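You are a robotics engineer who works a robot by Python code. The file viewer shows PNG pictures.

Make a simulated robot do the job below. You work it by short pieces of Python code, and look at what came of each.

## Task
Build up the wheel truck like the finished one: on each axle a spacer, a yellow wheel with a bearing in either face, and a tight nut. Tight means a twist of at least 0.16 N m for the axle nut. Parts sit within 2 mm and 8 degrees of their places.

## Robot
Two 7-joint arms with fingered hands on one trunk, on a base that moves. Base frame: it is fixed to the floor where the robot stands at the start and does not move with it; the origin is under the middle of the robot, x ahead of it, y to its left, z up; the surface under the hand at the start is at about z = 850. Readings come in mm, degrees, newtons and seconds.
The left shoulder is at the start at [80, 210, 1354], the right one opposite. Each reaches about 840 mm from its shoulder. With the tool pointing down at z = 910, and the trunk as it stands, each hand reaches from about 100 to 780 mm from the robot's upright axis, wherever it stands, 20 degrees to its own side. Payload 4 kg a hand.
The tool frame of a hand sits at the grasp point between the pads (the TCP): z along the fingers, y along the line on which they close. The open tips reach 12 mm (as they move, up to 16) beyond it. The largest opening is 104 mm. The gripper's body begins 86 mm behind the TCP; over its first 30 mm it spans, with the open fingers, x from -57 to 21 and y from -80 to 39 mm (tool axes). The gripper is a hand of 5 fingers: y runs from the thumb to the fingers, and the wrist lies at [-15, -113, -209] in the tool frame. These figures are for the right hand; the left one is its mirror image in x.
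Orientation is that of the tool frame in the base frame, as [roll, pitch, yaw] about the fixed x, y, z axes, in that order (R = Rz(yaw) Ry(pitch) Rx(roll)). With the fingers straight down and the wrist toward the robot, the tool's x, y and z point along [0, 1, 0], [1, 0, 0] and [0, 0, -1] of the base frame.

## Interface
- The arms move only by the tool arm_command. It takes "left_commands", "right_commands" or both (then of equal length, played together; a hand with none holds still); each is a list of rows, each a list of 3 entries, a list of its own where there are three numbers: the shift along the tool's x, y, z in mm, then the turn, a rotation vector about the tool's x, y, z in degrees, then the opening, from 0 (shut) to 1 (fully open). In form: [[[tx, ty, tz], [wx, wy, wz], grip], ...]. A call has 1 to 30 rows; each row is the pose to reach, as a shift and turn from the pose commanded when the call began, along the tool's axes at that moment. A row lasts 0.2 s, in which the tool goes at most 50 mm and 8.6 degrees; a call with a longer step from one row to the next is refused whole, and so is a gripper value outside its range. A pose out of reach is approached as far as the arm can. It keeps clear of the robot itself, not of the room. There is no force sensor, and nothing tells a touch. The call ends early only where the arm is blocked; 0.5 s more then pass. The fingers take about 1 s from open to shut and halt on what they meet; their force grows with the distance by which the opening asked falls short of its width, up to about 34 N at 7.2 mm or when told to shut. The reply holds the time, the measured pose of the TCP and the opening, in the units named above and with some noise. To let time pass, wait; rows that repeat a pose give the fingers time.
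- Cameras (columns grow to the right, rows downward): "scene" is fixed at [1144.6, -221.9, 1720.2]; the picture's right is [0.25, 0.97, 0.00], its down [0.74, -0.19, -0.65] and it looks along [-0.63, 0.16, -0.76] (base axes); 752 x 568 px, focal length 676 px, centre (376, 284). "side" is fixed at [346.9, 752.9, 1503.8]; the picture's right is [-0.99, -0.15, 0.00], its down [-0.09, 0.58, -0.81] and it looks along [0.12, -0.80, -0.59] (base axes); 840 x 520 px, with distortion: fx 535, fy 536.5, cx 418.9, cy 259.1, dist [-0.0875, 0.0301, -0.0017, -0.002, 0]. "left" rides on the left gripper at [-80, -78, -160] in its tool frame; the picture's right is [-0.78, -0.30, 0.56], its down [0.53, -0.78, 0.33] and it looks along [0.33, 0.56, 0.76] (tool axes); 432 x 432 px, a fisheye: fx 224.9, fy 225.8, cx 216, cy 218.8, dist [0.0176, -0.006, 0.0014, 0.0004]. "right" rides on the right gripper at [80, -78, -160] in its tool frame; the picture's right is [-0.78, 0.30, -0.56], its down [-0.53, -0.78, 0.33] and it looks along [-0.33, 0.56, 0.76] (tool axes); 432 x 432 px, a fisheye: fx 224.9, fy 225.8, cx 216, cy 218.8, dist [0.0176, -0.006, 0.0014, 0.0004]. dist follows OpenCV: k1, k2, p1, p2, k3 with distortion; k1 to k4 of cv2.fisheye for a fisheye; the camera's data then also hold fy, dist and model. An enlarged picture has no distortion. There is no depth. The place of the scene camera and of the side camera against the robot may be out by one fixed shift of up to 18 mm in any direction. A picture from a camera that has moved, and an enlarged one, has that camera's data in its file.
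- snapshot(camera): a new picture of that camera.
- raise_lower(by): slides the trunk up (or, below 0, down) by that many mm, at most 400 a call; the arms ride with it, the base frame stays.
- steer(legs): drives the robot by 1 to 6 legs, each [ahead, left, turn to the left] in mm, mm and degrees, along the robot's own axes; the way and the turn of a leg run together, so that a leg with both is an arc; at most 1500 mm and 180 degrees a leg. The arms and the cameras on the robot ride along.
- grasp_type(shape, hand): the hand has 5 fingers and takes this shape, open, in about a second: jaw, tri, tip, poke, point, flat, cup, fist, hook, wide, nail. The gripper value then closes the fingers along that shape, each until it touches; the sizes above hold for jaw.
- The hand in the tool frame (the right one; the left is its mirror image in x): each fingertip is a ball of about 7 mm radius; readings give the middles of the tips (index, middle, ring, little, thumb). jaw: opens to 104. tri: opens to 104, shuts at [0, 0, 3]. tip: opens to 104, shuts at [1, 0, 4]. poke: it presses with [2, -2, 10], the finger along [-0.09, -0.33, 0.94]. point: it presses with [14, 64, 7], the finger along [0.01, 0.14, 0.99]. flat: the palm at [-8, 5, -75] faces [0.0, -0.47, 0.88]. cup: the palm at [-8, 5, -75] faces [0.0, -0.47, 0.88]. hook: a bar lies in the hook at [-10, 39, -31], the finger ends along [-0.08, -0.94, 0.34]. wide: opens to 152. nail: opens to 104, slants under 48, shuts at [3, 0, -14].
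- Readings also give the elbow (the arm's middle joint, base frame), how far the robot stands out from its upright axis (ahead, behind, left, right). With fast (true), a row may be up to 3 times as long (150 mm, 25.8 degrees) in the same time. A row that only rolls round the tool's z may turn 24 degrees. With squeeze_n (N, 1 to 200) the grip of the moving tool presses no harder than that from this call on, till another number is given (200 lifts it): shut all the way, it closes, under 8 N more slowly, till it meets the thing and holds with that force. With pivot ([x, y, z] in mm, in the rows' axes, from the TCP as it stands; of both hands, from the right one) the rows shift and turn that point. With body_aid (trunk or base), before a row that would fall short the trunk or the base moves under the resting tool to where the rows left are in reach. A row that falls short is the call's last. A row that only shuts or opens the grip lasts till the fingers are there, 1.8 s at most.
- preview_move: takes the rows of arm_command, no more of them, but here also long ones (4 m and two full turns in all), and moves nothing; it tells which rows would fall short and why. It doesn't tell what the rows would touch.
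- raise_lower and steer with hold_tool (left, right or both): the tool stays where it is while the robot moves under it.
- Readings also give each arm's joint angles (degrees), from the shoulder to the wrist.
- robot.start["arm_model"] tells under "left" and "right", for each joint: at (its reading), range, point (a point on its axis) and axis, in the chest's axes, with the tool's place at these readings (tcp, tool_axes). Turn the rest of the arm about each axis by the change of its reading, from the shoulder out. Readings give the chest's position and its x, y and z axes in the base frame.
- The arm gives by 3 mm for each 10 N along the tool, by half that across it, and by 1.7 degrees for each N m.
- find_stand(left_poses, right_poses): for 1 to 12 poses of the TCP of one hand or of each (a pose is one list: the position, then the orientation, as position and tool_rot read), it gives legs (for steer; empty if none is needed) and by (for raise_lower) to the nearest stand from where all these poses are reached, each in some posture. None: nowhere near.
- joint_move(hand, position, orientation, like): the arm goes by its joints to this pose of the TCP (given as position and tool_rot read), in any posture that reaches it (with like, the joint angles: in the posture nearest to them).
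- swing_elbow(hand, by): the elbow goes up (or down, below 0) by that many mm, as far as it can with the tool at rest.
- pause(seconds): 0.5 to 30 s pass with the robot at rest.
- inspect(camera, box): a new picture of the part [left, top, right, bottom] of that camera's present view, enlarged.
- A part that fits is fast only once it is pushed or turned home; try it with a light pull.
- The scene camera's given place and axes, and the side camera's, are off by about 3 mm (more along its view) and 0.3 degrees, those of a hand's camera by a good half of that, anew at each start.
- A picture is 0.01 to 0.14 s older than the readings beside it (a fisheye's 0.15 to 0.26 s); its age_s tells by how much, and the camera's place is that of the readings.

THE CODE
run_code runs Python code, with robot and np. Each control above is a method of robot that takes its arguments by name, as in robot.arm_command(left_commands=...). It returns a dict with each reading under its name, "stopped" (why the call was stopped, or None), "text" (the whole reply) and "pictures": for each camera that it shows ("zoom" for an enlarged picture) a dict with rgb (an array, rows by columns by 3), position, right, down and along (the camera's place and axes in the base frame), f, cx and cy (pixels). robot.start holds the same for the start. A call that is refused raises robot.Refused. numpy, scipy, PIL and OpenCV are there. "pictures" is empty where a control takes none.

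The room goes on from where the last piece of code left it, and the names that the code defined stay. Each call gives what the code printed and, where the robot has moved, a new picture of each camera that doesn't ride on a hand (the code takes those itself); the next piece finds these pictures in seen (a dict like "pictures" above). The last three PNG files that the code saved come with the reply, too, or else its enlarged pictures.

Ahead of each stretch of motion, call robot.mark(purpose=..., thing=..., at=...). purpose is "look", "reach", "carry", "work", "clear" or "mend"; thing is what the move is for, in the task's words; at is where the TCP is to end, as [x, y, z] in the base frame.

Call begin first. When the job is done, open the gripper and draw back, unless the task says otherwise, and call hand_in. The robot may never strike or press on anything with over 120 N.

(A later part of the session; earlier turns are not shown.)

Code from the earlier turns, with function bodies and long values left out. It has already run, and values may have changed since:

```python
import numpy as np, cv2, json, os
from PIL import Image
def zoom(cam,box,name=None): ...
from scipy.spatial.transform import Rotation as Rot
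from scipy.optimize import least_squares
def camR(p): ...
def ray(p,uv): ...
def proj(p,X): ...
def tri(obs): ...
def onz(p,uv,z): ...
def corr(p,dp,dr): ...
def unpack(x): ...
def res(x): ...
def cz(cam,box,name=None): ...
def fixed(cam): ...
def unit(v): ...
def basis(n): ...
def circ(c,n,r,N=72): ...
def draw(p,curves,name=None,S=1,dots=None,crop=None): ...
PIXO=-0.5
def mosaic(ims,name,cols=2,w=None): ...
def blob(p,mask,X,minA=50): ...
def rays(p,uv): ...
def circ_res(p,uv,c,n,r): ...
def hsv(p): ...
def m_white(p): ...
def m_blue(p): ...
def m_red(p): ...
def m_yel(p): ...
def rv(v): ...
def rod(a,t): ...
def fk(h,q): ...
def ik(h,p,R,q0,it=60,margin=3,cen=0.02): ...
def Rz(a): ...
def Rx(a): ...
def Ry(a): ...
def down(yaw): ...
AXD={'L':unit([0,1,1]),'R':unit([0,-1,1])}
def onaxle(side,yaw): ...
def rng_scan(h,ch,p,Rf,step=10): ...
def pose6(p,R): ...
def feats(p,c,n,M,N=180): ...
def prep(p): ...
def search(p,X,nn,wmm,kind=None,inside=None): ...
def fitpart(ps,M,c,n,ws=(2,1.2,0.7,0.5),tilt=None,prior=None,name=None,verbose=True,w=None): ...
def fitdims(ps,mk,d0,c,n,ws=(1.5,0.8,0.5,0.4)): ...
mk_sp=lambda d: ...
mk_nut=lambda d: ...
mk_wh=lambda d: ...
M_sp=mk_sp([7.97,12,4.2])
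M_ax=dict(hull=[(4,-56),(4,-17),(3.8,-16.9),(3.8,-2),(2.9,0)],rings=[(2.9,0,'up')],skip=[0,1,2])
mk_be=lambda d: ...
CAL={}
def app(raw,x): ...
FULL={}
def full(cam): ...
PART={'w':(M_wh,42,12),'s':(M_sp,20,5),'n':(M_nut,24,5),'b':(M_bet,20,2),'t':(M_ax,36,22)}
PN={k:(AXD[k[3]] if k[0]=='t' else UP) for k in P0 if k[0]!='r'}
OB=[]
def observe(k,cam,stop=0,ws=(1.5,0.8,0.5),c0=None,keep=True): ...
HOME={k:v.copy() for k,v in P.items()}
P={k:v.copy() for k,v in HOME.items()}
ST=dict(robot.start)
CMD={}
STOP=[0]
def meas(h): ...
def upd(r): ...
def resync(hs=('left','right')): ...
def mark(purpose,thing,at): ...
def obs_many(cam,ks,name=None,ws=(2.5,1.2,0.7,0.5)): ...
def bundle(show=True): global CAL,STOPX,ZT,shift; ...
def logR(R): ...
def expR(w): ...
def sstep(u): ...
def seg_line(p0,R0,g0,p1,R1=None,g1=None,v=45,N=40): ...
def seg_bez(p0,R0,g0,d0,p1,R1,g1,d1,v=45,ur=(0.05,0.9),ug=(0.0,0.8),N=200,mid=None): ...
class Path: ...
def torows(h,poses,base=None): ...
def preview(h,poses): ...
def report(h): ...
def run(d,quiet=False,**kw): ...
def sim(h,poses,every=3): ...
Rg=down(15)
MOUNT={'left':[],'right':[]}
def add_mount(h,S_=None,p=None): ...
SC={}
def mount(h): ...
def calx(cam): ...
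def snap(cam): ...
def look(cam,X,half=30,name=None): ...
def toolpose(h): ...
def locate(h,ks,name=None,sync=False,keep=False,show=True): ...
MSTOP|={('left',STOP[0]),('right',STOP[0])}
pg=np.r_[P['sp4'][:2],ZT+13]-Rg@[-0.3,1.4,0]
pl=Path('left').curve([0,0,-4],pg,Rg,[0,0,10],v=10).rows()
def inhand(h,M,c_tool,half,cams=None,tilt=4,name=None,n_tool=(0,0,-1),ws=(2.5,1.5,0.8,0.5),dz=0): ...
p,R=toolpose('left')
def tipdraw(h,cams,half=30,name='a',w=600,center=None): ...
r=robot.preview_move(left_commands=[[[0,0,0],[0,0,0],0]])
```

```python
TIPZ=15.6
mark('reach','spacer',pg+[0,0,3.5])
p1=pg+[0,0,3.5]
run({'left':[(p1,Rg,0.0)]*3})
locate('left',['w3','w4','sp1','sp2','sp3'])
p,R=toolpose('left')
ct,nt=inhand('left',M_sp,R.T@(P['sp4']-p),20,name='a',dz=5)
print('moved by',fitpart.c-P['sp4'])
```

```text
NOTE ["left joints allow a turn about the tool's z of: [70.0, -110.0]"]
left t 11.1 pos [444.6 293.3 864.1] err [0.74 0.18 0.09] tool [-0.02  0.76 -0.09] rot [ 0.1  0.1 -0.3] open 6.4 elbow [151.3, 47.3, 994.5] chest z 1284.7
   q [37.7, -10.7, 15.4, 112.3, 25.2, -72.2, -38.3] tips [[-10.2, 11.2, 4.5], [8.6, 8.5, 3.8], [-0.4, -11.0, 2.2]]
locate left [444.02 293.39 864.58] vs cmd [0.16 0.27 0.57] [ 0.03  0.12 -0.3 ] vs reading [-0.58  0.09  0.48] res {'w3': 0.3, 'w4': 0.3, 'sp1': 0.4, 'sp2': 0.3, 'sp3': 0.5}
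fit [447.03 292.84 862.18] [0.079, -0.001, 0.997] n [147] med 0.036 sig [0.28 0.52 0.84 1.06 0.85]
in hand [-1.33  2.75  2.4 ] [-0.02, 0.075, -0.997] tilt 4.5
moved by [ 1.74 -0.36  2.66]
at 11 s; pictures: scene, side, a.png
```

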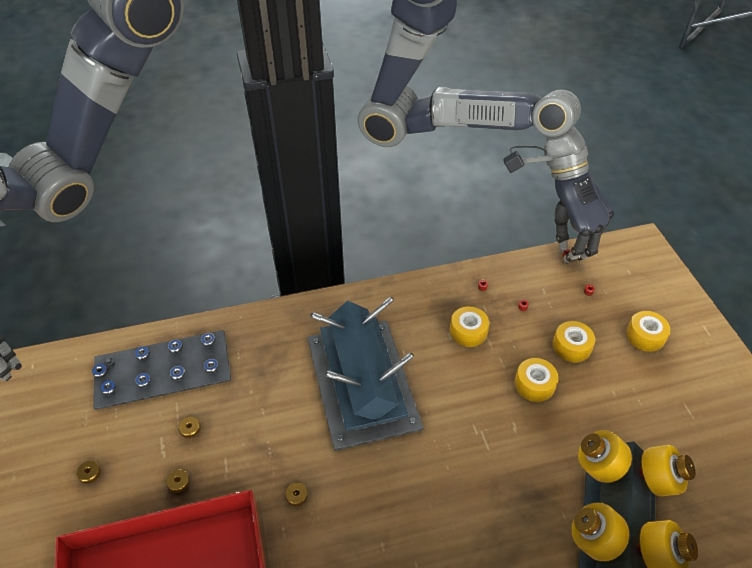

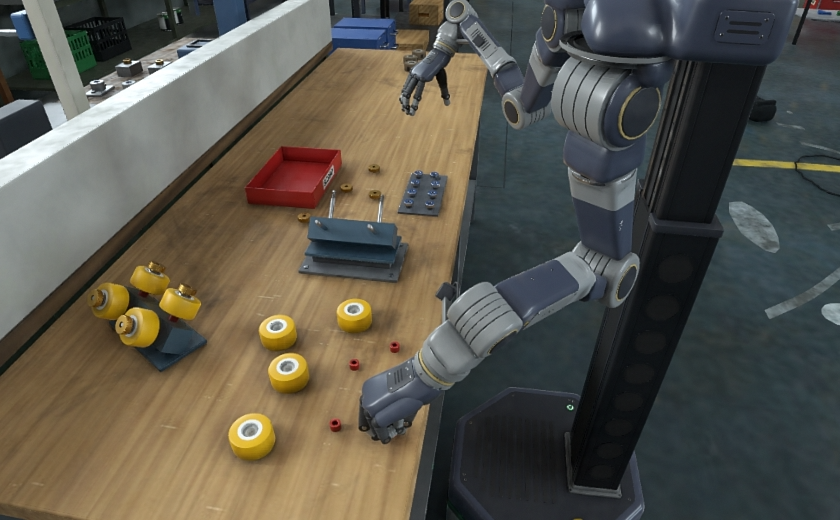

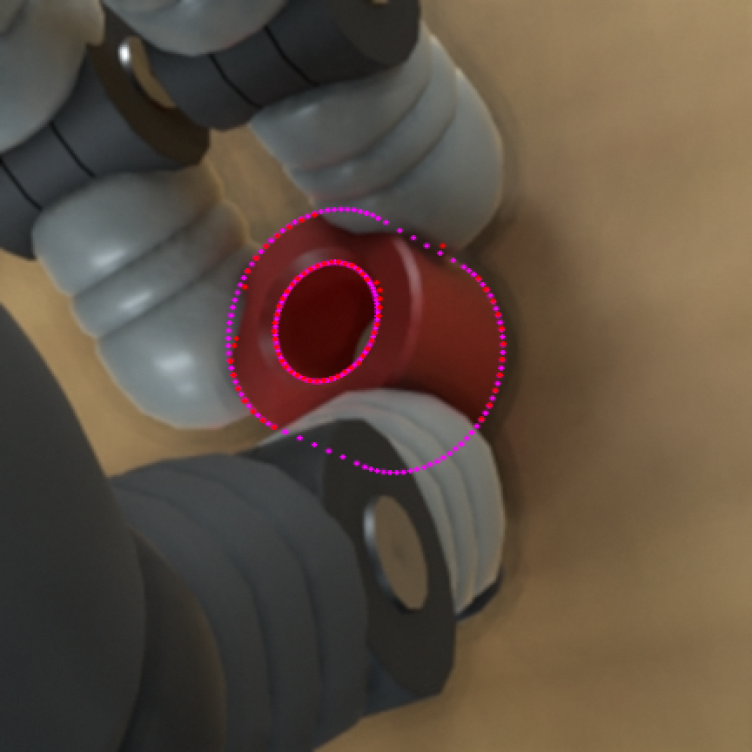

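```python
def align(a,b):
    a,b=unit(a),unit(b); v=np.cross(a,b); s=np.linalg.norm(v)
    return np.eye(3) if s<1e-9 else rod(v/s,np.arctan2(s,a@b))
def place(ct,nt,c,n,Rnom):
    R=align(Rnom@nt,n)@Rnom; return np.array(c)-R@ct,R
nL,nR=AXD['L'],AXD['R']
tip=P['tipLnear']
pp,Rp=place(ct,nt,tip+nL*17,nL,onaxle('L',0))
pl=Path('left').by([0,0,10],v=12).curve([0,0,90],pp+nL*10,Rp,nL*70).line(pp,v=10).rows()
sim('left',pl)
mark('carry','spacer',pp-nL*65)
run({'left':pl})
f=snap('left'); Image.fromarray(f['rgb']).resize((700,700)).save('c.png')
locate('left',['tipLfar','tipRnear','tipRfar','n1','n2','b1','b5'],name='b',keep=True)
ct,nt=inhand('left',M_sp,ct,20,cams=['left','scene','side'],name='a',dz=5,n_tool=nt)
```

```text
left 14 rows; max err 0.0 min elbow z 986 min wrist z 1083 end elbow [147.31  88.5  990.54] q [ 12.  -8.  -7. 117.  40. -67.  11.]
NOTE ["left joints allow a turn about the tool's z of: [200.0, -70.0]"]
left t 14.3 pos [551.5 -39.7 984.1] err [ 0.96 -0.02  1.31] tool [-0.96  1.03 -0.82] rot [-0.14 -0.06 -0.19] open 6.4 elbow [145.0, 89.0, 989.3] chest z 1282.7
   q [14.3, -8.0, -9.1, 118.1, 39.7, -67.2, 11.4] tips [[-9.3, 11.1, 4.7], [8.6, 8.5, 3.8], [-0.4, -11.0, 2.2]]
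locate left [551.37 -38.92 984.86] vs cmd [0.83 0.76 2.07] [-0.03  0.04 -0.41] vs reading [-0.13  0.78  0.76] res {'tipLfar': 18.9, 'tipRnear': 1.7, 'tipRfar': 9.3, 'n1': 3.4, 'n2': 15.8, 'b1': 2.6, 'b5': 0.7}
fit [554.52 -41.53 983.45] [-0.019, 0.729, 0.684] n [152, 53, 27] med 0.069 sig [0.08 0.06 0.12 0.93 0.71]
in hand [-0.81  2.92  3.09] [0.013, 0.057, -0.998] tilt 3.3
at 14 s; pictures: scene, side, c.png, b.png, a.png
```

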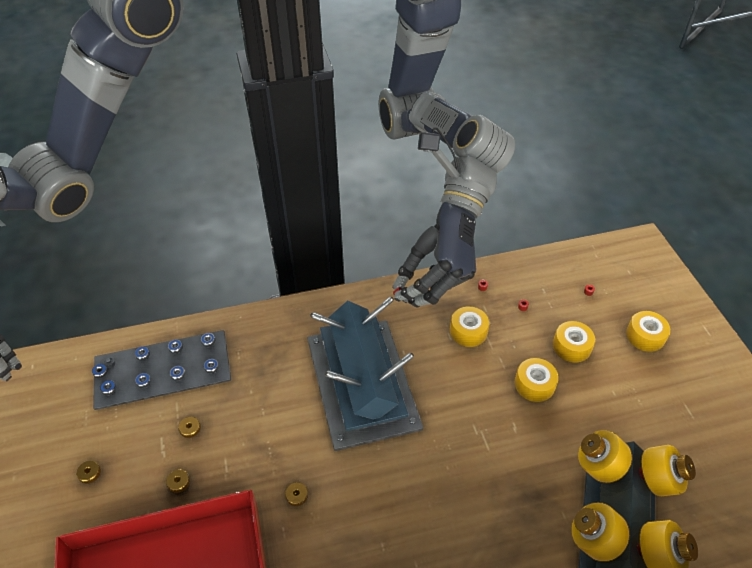

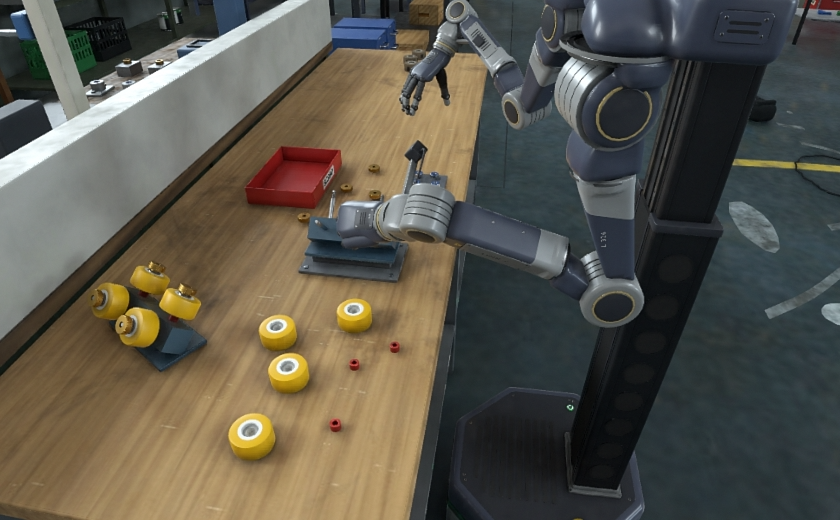

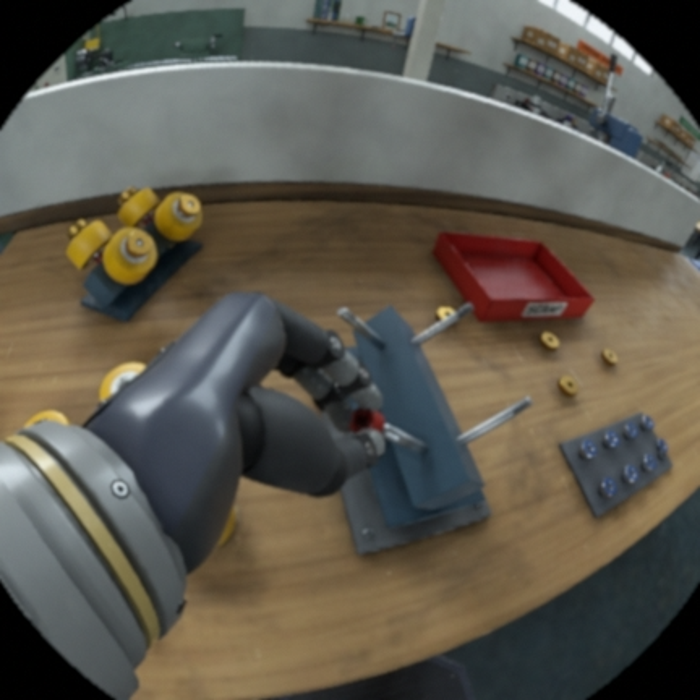

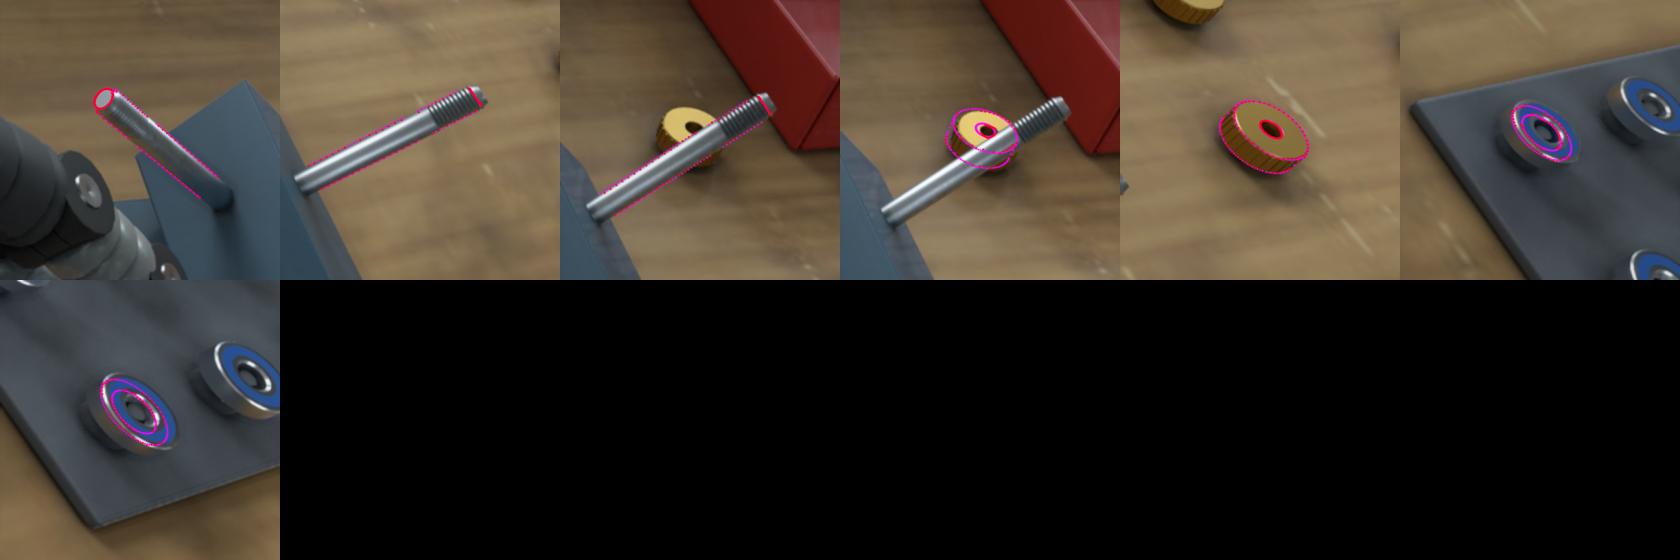

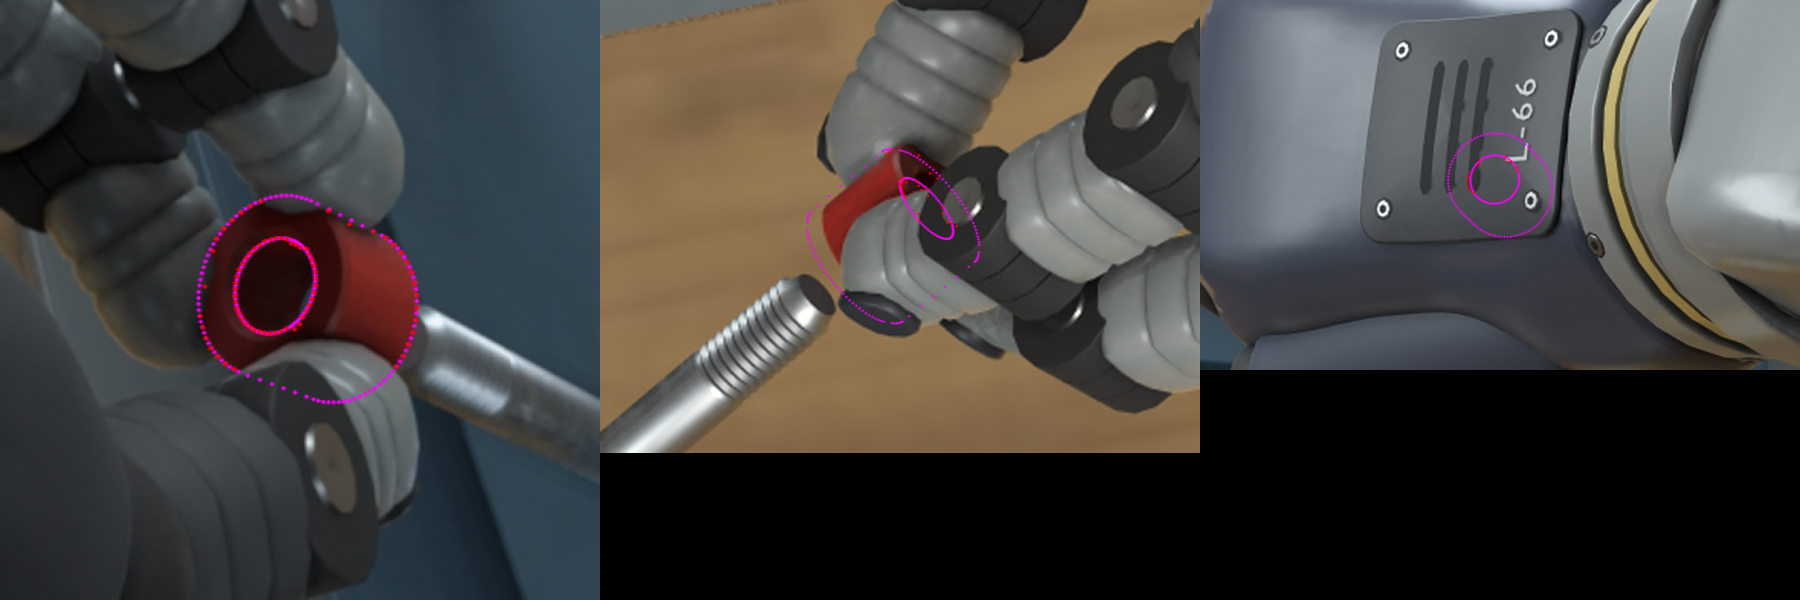

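```python
OB[:]=[o for o in OB if not(o[1]=='left' and o[5]==STOP[0])]
def coarse(q,M,c,n,rng=4.5):
    lab=prep(q); X,nn,kind=feats(q,c,n,M); uv=proj(q,X)+PIXO; R=camR(q); z=(c-q['position'])@R[2]; s_=q['f']/z
    gx=cv2.Sobel(lab,cv2.CV_32F,1,0,ksize=3)/8; gy=cv2.Sobel(lab,cv2.CV_32F,0,1,ksize=3)/8; H,W=lab.shape[:2]
    st=max(1,int(s_*0.12)); k=int(rng*s_); o=np.arange(-k,k+1,st); S=np.zeros((len(o),len(o)))
    cap=np.percentile(np.sqrt((gx**2+gy**2).sum(-1)),97)
    for (u,v),m in zip(uv,nn):
        U=np.clip(np.round(u+o).astype(int),0,W-1); Vv=np.clip(np.round(v+o).astype(int),0,H-1); ix=np.ix_(Vv,U)
        a=np.linalg.norm(gx[ix]*m[0]+gy[ix]*m[1],axis=-1); b=np.linalg.norm(-gx[ix]*m[1]+gy[ix]*m[0],axis=-1)
        S+=np.sqrt(np.clip(a-1.5*b,0,cap))
    S=cv2.GaussianBlur(S,(0,0),1.0); i,j=np.unravel_index(np.argmax(S),S.shape)
    c2=c+(R[0]*o[j]+R[1]*o[i])/s_; d=unit(c2-q['position'])
    return q['position']+d*np.linalg.norm(c-q['position'])
def observe(k,cam,stop=0,ws=None,c0=None,keep=True):
    M,half,dz=PART[k[0]]; c00=P[k] if c0 is None else c0
    q=look(cam,c00-PN[k]*dz,half)
    if q is None: return None
    try:
        c0=coarse(q,M,c00,PN[k]); o=q['position']; d=unit(c0-o)
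        c,n=fitpart([q],M,c0,PN[k],ws=(0.7,0.5,0.4),verbose=False,prior=lambda c:np.r_[((c-c0)@d)/0.3,(c-c0)/20])
    except Exception as e: print(k,'fit failed',e); return None
    s_=fitpart.D[0][4]
    if keep: OB.append((k,cam,q['raw'],proj(q,c)[0],s_*(0.05 if k[0] in 'ws' else 0.12),stop))
    return c-c00,fitpart.ims[0]
SC.pop('left'); FULL.clear()
obs_many('left',['tipLnear','tipLfar','tipRnear','tipRfar','n2','n3','n4','b1','b2','b3','b5','b6'],'a')
```

```text
left tipLnear [4.71 3.26 1.23]
left tipLfar [-0.46 -2.99  0.66]
left tipRnear [-0.16 -1.34  1.3 ]
left tipRfar [-0.95 -1.99  1.06]
left n2 [-0.85 -1.42  1.41]
left n3 [-1.28 -1.7   1.42]
left n4 [-1.38 -1.28  1.44]
left b1 [-0.23 -1.26  1.38]
left b2 [-0.36 -1.1   1.37]
left b3 [-0.52 -0.97  1.37]
left b5 [ 0.09 -1.15  1.32]
left b6 [-0.07 -1.    1.33]
at 14 s; pictures: a.png
```

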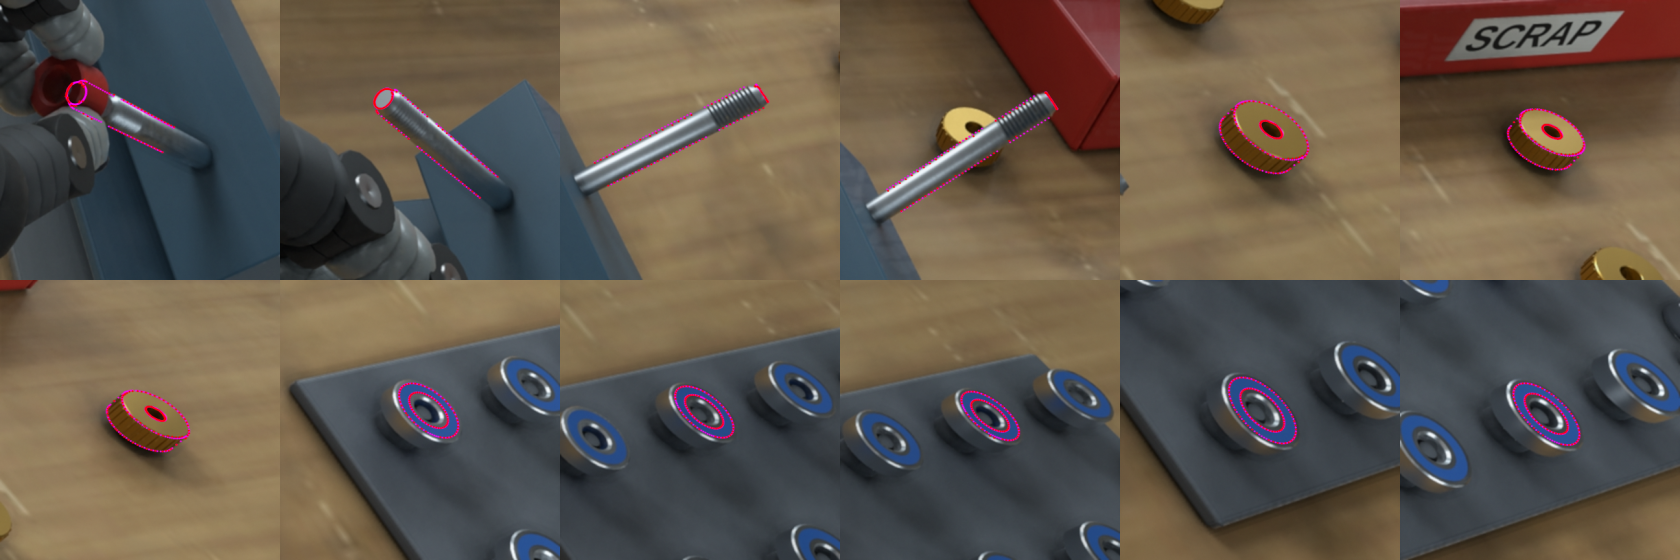

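```python
OB[:]=[o for o in OB if not(o[1]=='left' and o[5]==STOP[0] and o[0]=='tipLnear')]
bundle()
locate('left',['tipLfar','tipRnear','tipRfar','n2','n3','b1','b5'])
def axrel(c,n,k):
    a=PN[k]; d=c-P[k]; e1=np.array([1.,0,0]); e2=np.cross(a,e1)
    print('rel to',k,'along %.2f'%(d@a),'x %.2f'%(d@e1),'cross %.2f'%(d@e2),'tilt x %.1f cross %.1f'%(np.degrees(n@e1),np.degrees(n@e2)))
ct,nt=inhand('left',M_sp,[-0.8,2.9,1],20,cams=['left','scene'],name='a',dz=5,n_tool=nt)
p,R=toolpose('left'); axrel(p+R@ct,R@nt,'tipLnear')
ims=[]
for c in('left','scene'):
    q=look(c,P['tipLnear'],28); ims.append(draw(q,[feats(q,P['tipLnear'],nL,M_ax)[0],feats(q,p+R@ct,R@nt,M_sp)[0]]))
mosaic(ims,'b',w=752)
```

```text
table 849.53 rms 0.35 sig [0.73 0.55 0.76] moved [-0.27 -0.88  2.  ]
scene [-9.03 -2.46  3.49  0.01  0.02 -0.18]
side [12.97  2.58  8.52 -0.01  0.11  0.04]
right [ 0.75  1.01 -1.1   0.05  0.1   0.1 ]
left [-1.03 -1.89 -2.43 -0.15  0.18  0.01]
('left', 0) [ 0.16 -0.1  -0.13  0.04  0.   -0.09]
('left', 3) [-0.24 -0.28  0.77 -0.01 -0.06  0.03]
('left', 4) [ 0.3  -0.14  0.13 -0.08 -0.   -0.  ]
('left', 7) [-0.49  0.16 -1.05  0.01  0.14  0.06]
('right', 0) [ 0.49 -0.2  -0.31 -0.04 -0.02  0.01]
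('right', 3) [ 0.25  0.26  0.05  0.04 -0.01  0.01]
('right', 4) [-0.58  0.18  0.19  0.02  0.06  0.01]
locate left [551.64 -38.55 984.36] vs cmd [1.11 1.13 1.56] [-0.18  0.   -0.13] vs reading [0.14 1.15 0.26] res {'tipLfar': 0.6, 'tipRnear': 18.7, 'tipRfar': 0.6, 'n2': 0.3, 'n3': 0.5, 'b1': 0.5, 'b5': 0.7}
fit [553.82 -40.04 985.35] [-0.036, 0.725, 0.688] n [152, 68] med 0.079 sig [0.08 0.05 0.11 0.93 0.71]
in hand [-1.75  2.14  0.55] [0.007, 0.043, -0.999] tilt 2.5
rel to tipLnear along 19.95 x 0.66 cross 1.36 tilt x -2.0 cross 1.5
at 14 s; pictures: a.png, b.png
```

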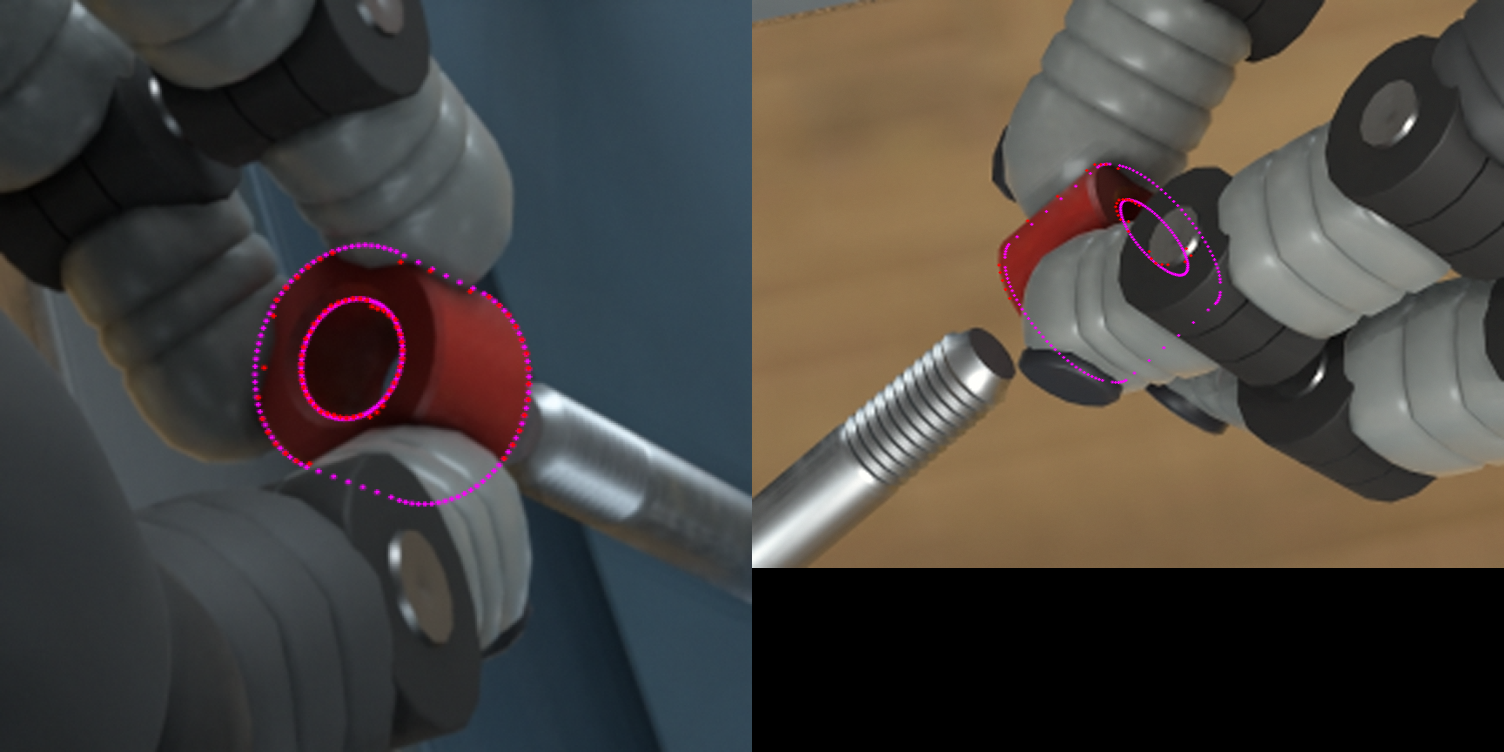

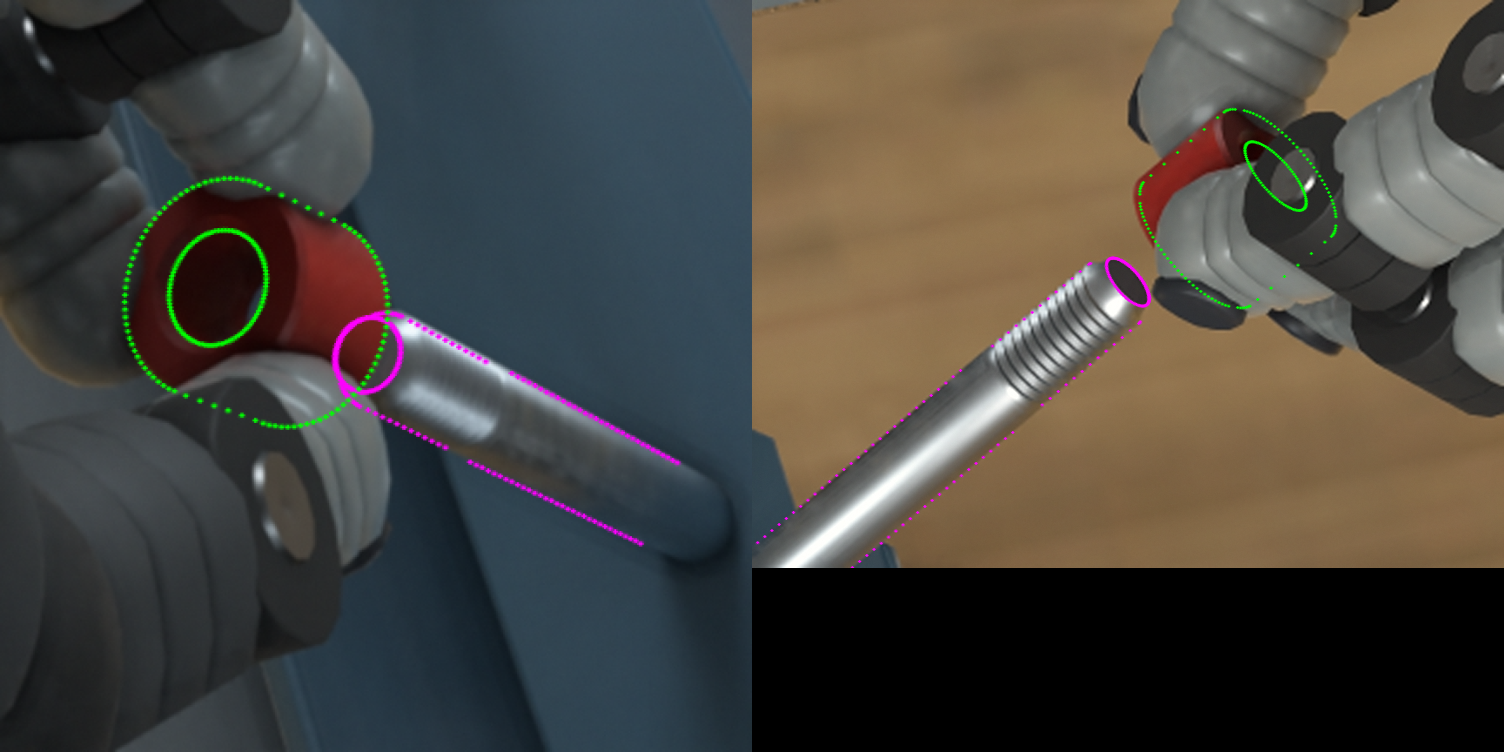

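```python
TIPZ=13.6
CMD['left']=toolpose('left'); tip=P['tipLnear']
ct2=ct+CMD['left'][1].T@np.array([0,-0.2,0.1])
p1,Rp=place(ct2,nt,tip+nL*14.5,nL,CMD['left'][1])
mark('carry','spacer',p1-nL*60)
run({'left':Path('left').line(p1,Rp,v=4).line(p1-nL*14,v=4).rows()})
locate('left',['tipLfar','tipRfar','n2','n3','b1','b5'],keep=True)
ct3,nt3=inhand('left',M_sp,ct,20,cams=['left','scene'],name='a',dz=5,n_tool=nt)
p,R=toolpose('left'); axrel(p+R@ct3,R@nt3,'tipLnear')
q=look('scene',P['tipLfar']-nL*58,18); draw(q,[circ(P['tipLfar']-nL*d,nL,4,48) for d in(58,60,62)],'b');
```

```text
NOTE ["left joints allow a turn about the tool's z of: [200.0, -80.0]"]
left t 15.8 pos [554.4 -55.5 970.6] err [ 3.4  -2.52 -0.97] tool [-1.13  3.29  2.61] rot [-0.04 -0.1  -0.19] open 5.8 elbow [152.3, 89.9, 989.3] chest z 1282.8
   q [12.4, -7.0, -11.2, 116.1, 36.5, -66.3, 13.4] tips [[-8.9, 10.4, 3.9], [9.0, 7.3, 2.4], [-0.1, -11.6, 3.3]]
locate left [553.15 -52.97 971.44] vs cmd [ 2.15  0.01 -0.12] [-0.   -0.12 -0.17] vs reading [-1.25  2.53  0.84] res {'tipLfar': 0.4, 'tipRfar': 1.5, 'n2': 0.2, 'n3': 0.6, 'b1': 0.5, 'b5': 0.5}
fit [554.17 -54.49 972.06] [-0.012, 0.692, 0.721] n [156, 59] med 0.039 sig [0.07 0.06 0.12 0.82 0.65]
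in hand [-1.52  0.99  0.68] [-0.016, 0.031, -0.999] tilt 2.0
rel to tipLnear along 0.32 x 1.01 cross 0.53 tilt x -0.7 cross -1.2
at 16 s; pictures: scene, side, a.png, b.png
```

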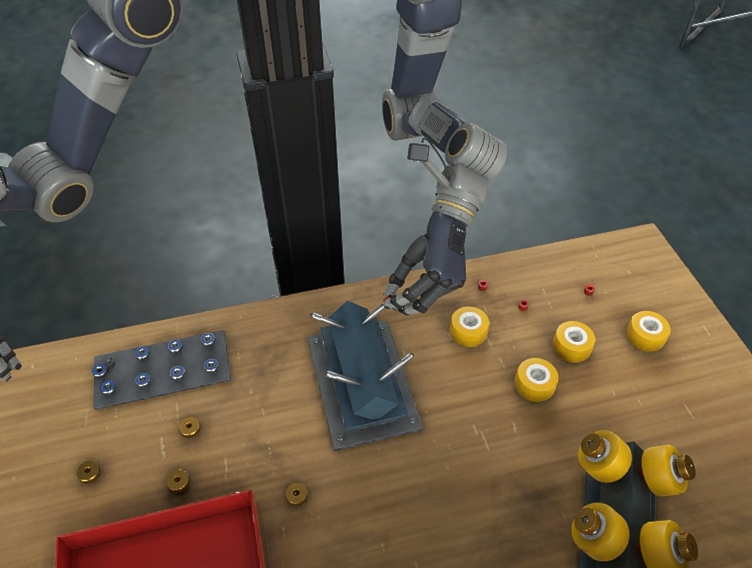

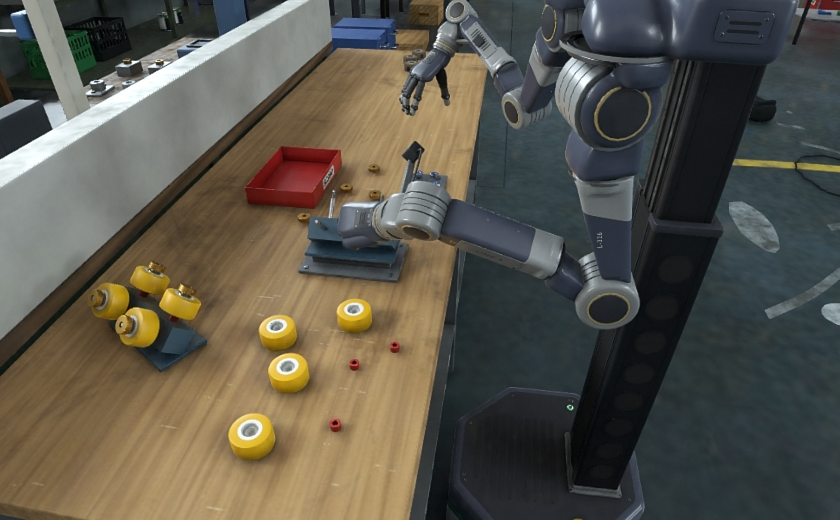

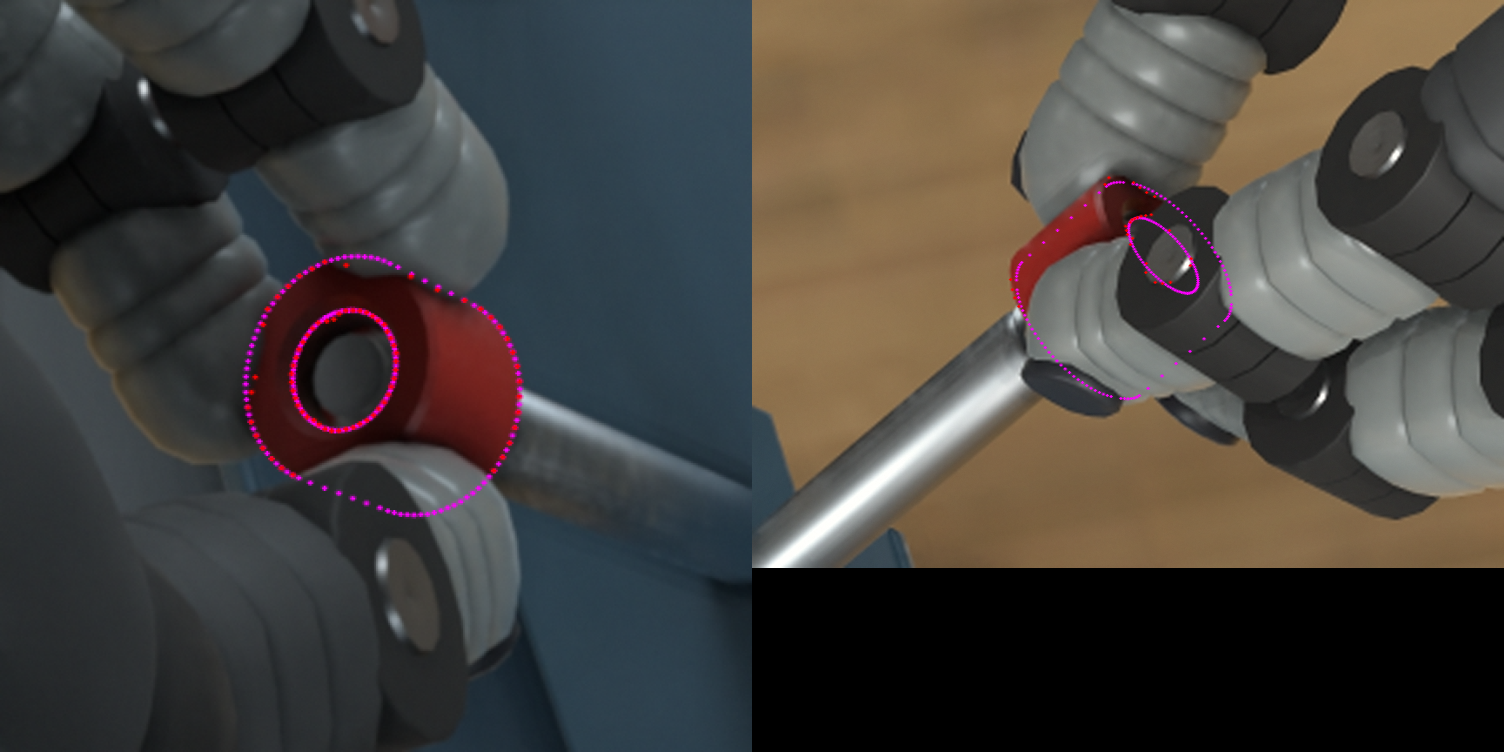

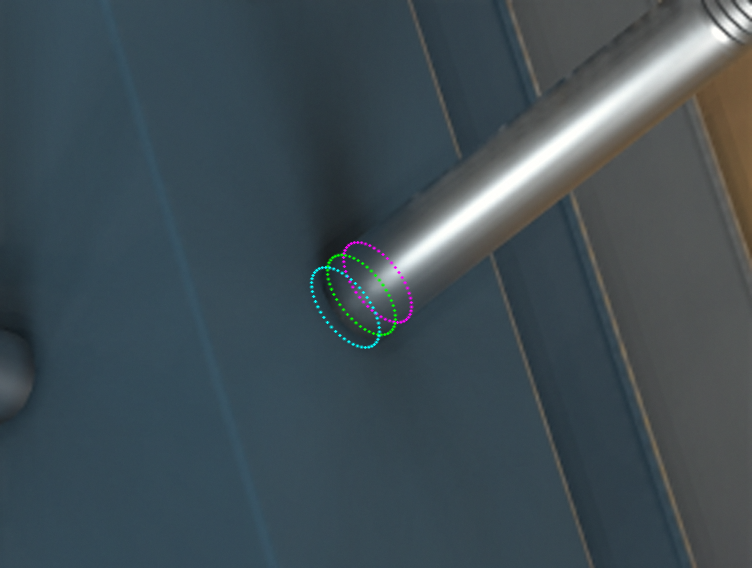

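```python
LOG=[]
def logit(h,tag): LOG.append((tag,h,CMD[h][0].copy(),meas(h)[0],np.array(ST['chest position']),np.array(ST['chest axes']),np.array(ST[h+'_joint angles']))); print(tag,'chest',ST['chest position'],ST['chest axes'][2])
logit('left','thread')
p1=CMD['left'][0]-nL*48.5+[-0.5,0,0]
mark('carry','spacer',p1)
run({'left':Path('left').line(p1,v=14).rows()}); logit('left','slid')
mark('clear','spacer',p1+nL*75)
run({'left':[(p1,CMD['left'][1],0.26)]}); logit('left','open')
a=look('left',P['tipLnear']-nL*45,35); b=look('scene',P['tipLnear']-nL*45,35); mosaic([a['rgb'],b['rgb']],'a',w=700)
```

```text
thread chest [131.1, -111.0, 1282.8] [0.0013, -0.0011, 1.0]
NOTE ["left joints allow a turn about the tool's z of: [200.0, -130.0]"]
left t 17.1 pos [551.4 -86.4 937.2] err [ 0.9   0.87 -0.07] tool [ 0.66  0.93 -0.53] rot [ 0.06 -0.3  -0.2 ] open 4.5 elbow [141.2, 92.3, 991.8] chest z 1283.3
   q [9.2, -9.7, -15.4, 111.1, 32.8, -56.0, 14.7] tips [[-9.2, 10.5, 3.9], [9.4, 8.5, 3.1], [-0.5, -11.3, 2.2]]
slid chest [131.0, -111.4, 1283.3] [0.0013, -0.0007, 1.0]
NOTE ["left joints allow a turn about the tool's z of: [200.0, -130.0]"]
left t 18.6 pos [551.9 -85.6 935. ] err [ 1.4   1.67 -2.27] tool [2.78 1.39 0.49] rot [-0.04 -0.2  -0.19] open 31.7 elbow [141.2, 92.3, 991.8] chest z 1283.3
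   q [9.2, -9.7, -15.4, 111.0, 32.8, -56.1, 14.7] tips [[-9.0, 20.2, 4.0], [8.5, 19.8, 3.5], [-0.4, -24.3, 3.4]]
open chest [131.4, -111.2, 1283.3] [0.0016, -0.0005, 1.0]
at 19 s; pictures: scene, side, a.png
```

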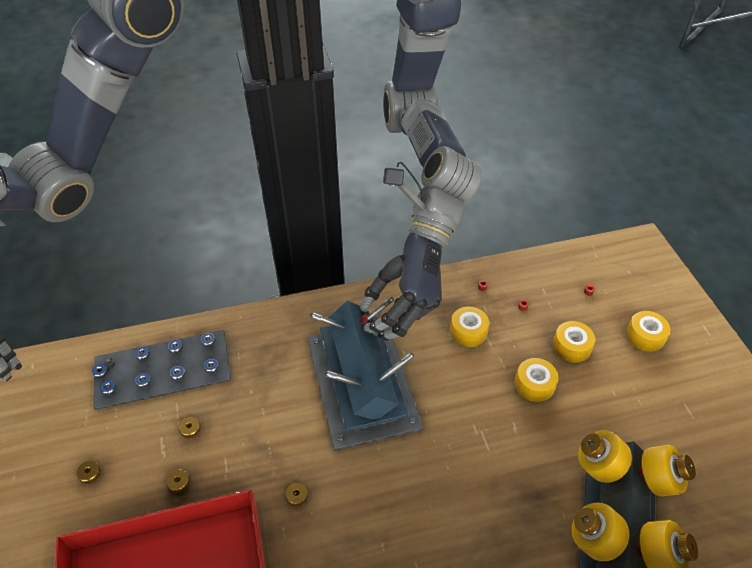

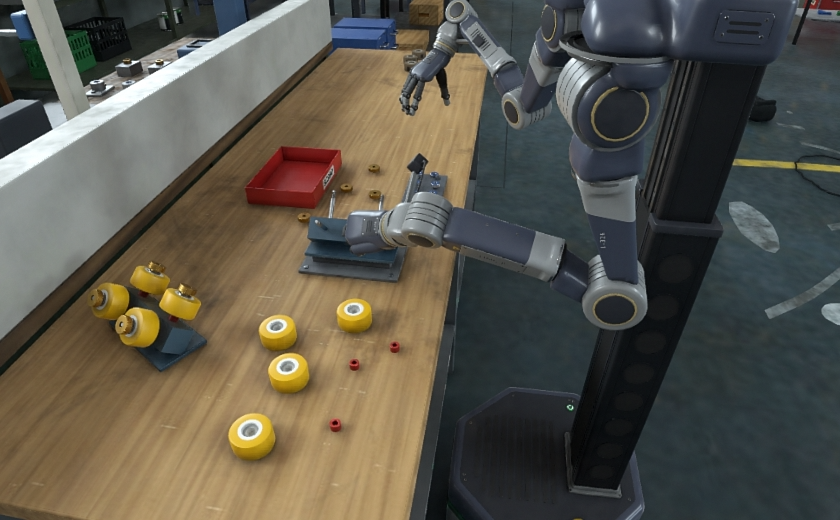

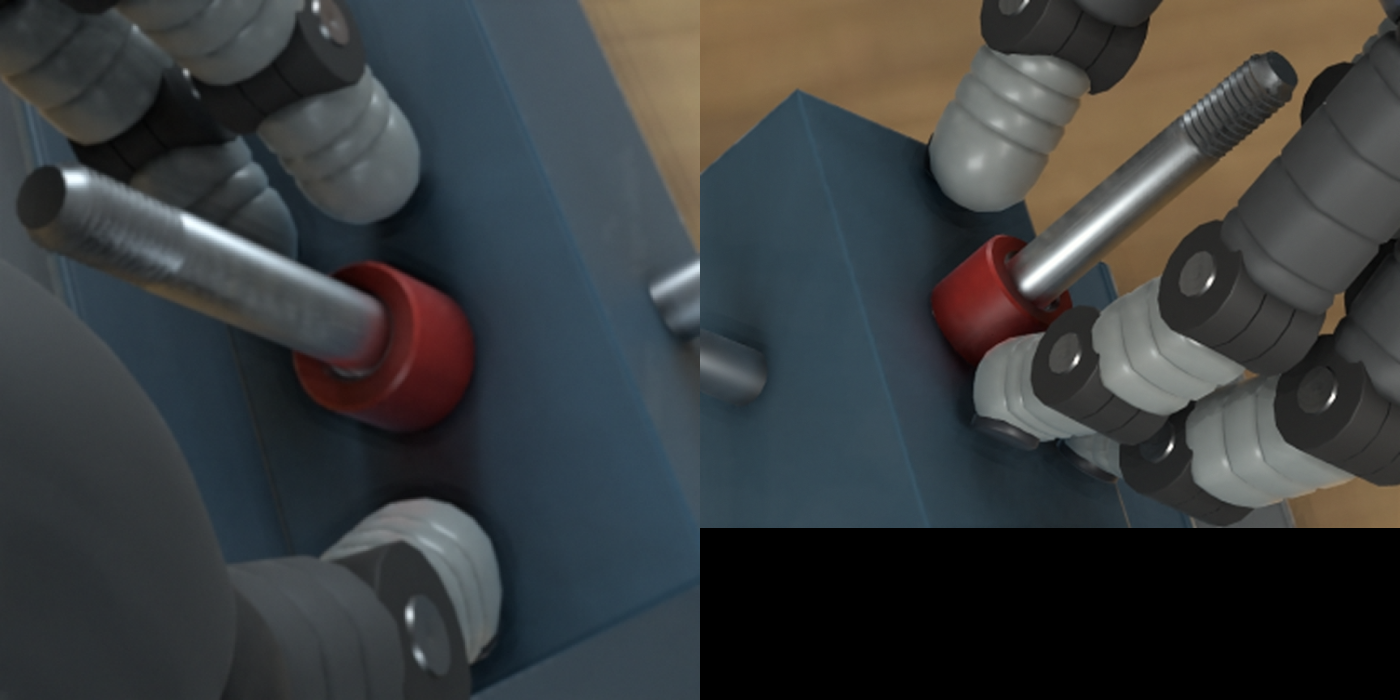

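```python
Rg=down(15); pg=np.r_[P['sp3'][:2],ZT+TIPZ+1.2]-Rg@[-0.5,1.2,0]
pl=Path('left').by(nL*62,v=25).curve(nL*50,pg+[0,0,18],Rg,[0,0,120],g=0.26).rows()
sim('left',pl)
mark('reach','spacer',pg)
run({'left':pl}); logit('left','pre sp3')
locate('left',['w1','w2','w3','w4','sp2','sp3'],keep=True,name='a')
ps=[look(c,P['tipLnear']-nL*55,20) for c in('scene','side')]
c,n=fitpart(ps,dict(M_sp,rings=[]),P['tipLnear']-nL*50,nL,name='b'); axrel(c,n,'tipLnear')
```

```text
left 14 rows; max err 0.0 min elbow z 983 min wrist z 1080 end elbow [204.27  91.69 983.1 ] q [ 34.   2.   8. 105.  16. -74. -27.]
NOTE ["left joints allow a turn about the tool's z of: [190.0, -220.0]"]
left t 21.9 pos [528.1 294.4 882.1] err [ 1.5   0.76 -0.23] tool [0.35 1.64 0.23] rot [ 0.  -0.2  0.3] open 28.2 elbow [200.5, 92.2, 980.6] chest z 1283.2
   q [32.3, 2.4, 9.4, 104.8, 16.4, -74.2, -26.8] tips [[-9.0, 20.2, 4.0], [8.5, 19.8, 3.5], [-0.5, -21.0, 3.0]]
pre sp3 chest [131.5, -111.4, 1283.2] [0.0017, -0.0007, 1.0]
locate left [527.61 292.76 881.18] vs cmd [ 1.01 -0.88 -1.15] [ 0.08 -0.3   0.18] vs reading [-0.49 -1.64 -0.92] res {'w2': 0.7, 'w3': 0.4, 'w4': 0.2, 'sp2': 0.2, 'sp3': 0.2}
fit [553.02 -89.39 937.36] [-0.0, 0.707, 0.707] n [84, 74] med 0.032 sig [0.05 0.06 0.07 0.   0.  ]
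rel to tipLnear along -48.88 x -0.14 cross 0.39 tilt x -0.0 cross 0.0
at 22 s; pictures: scene, side, a.png, b.png
```

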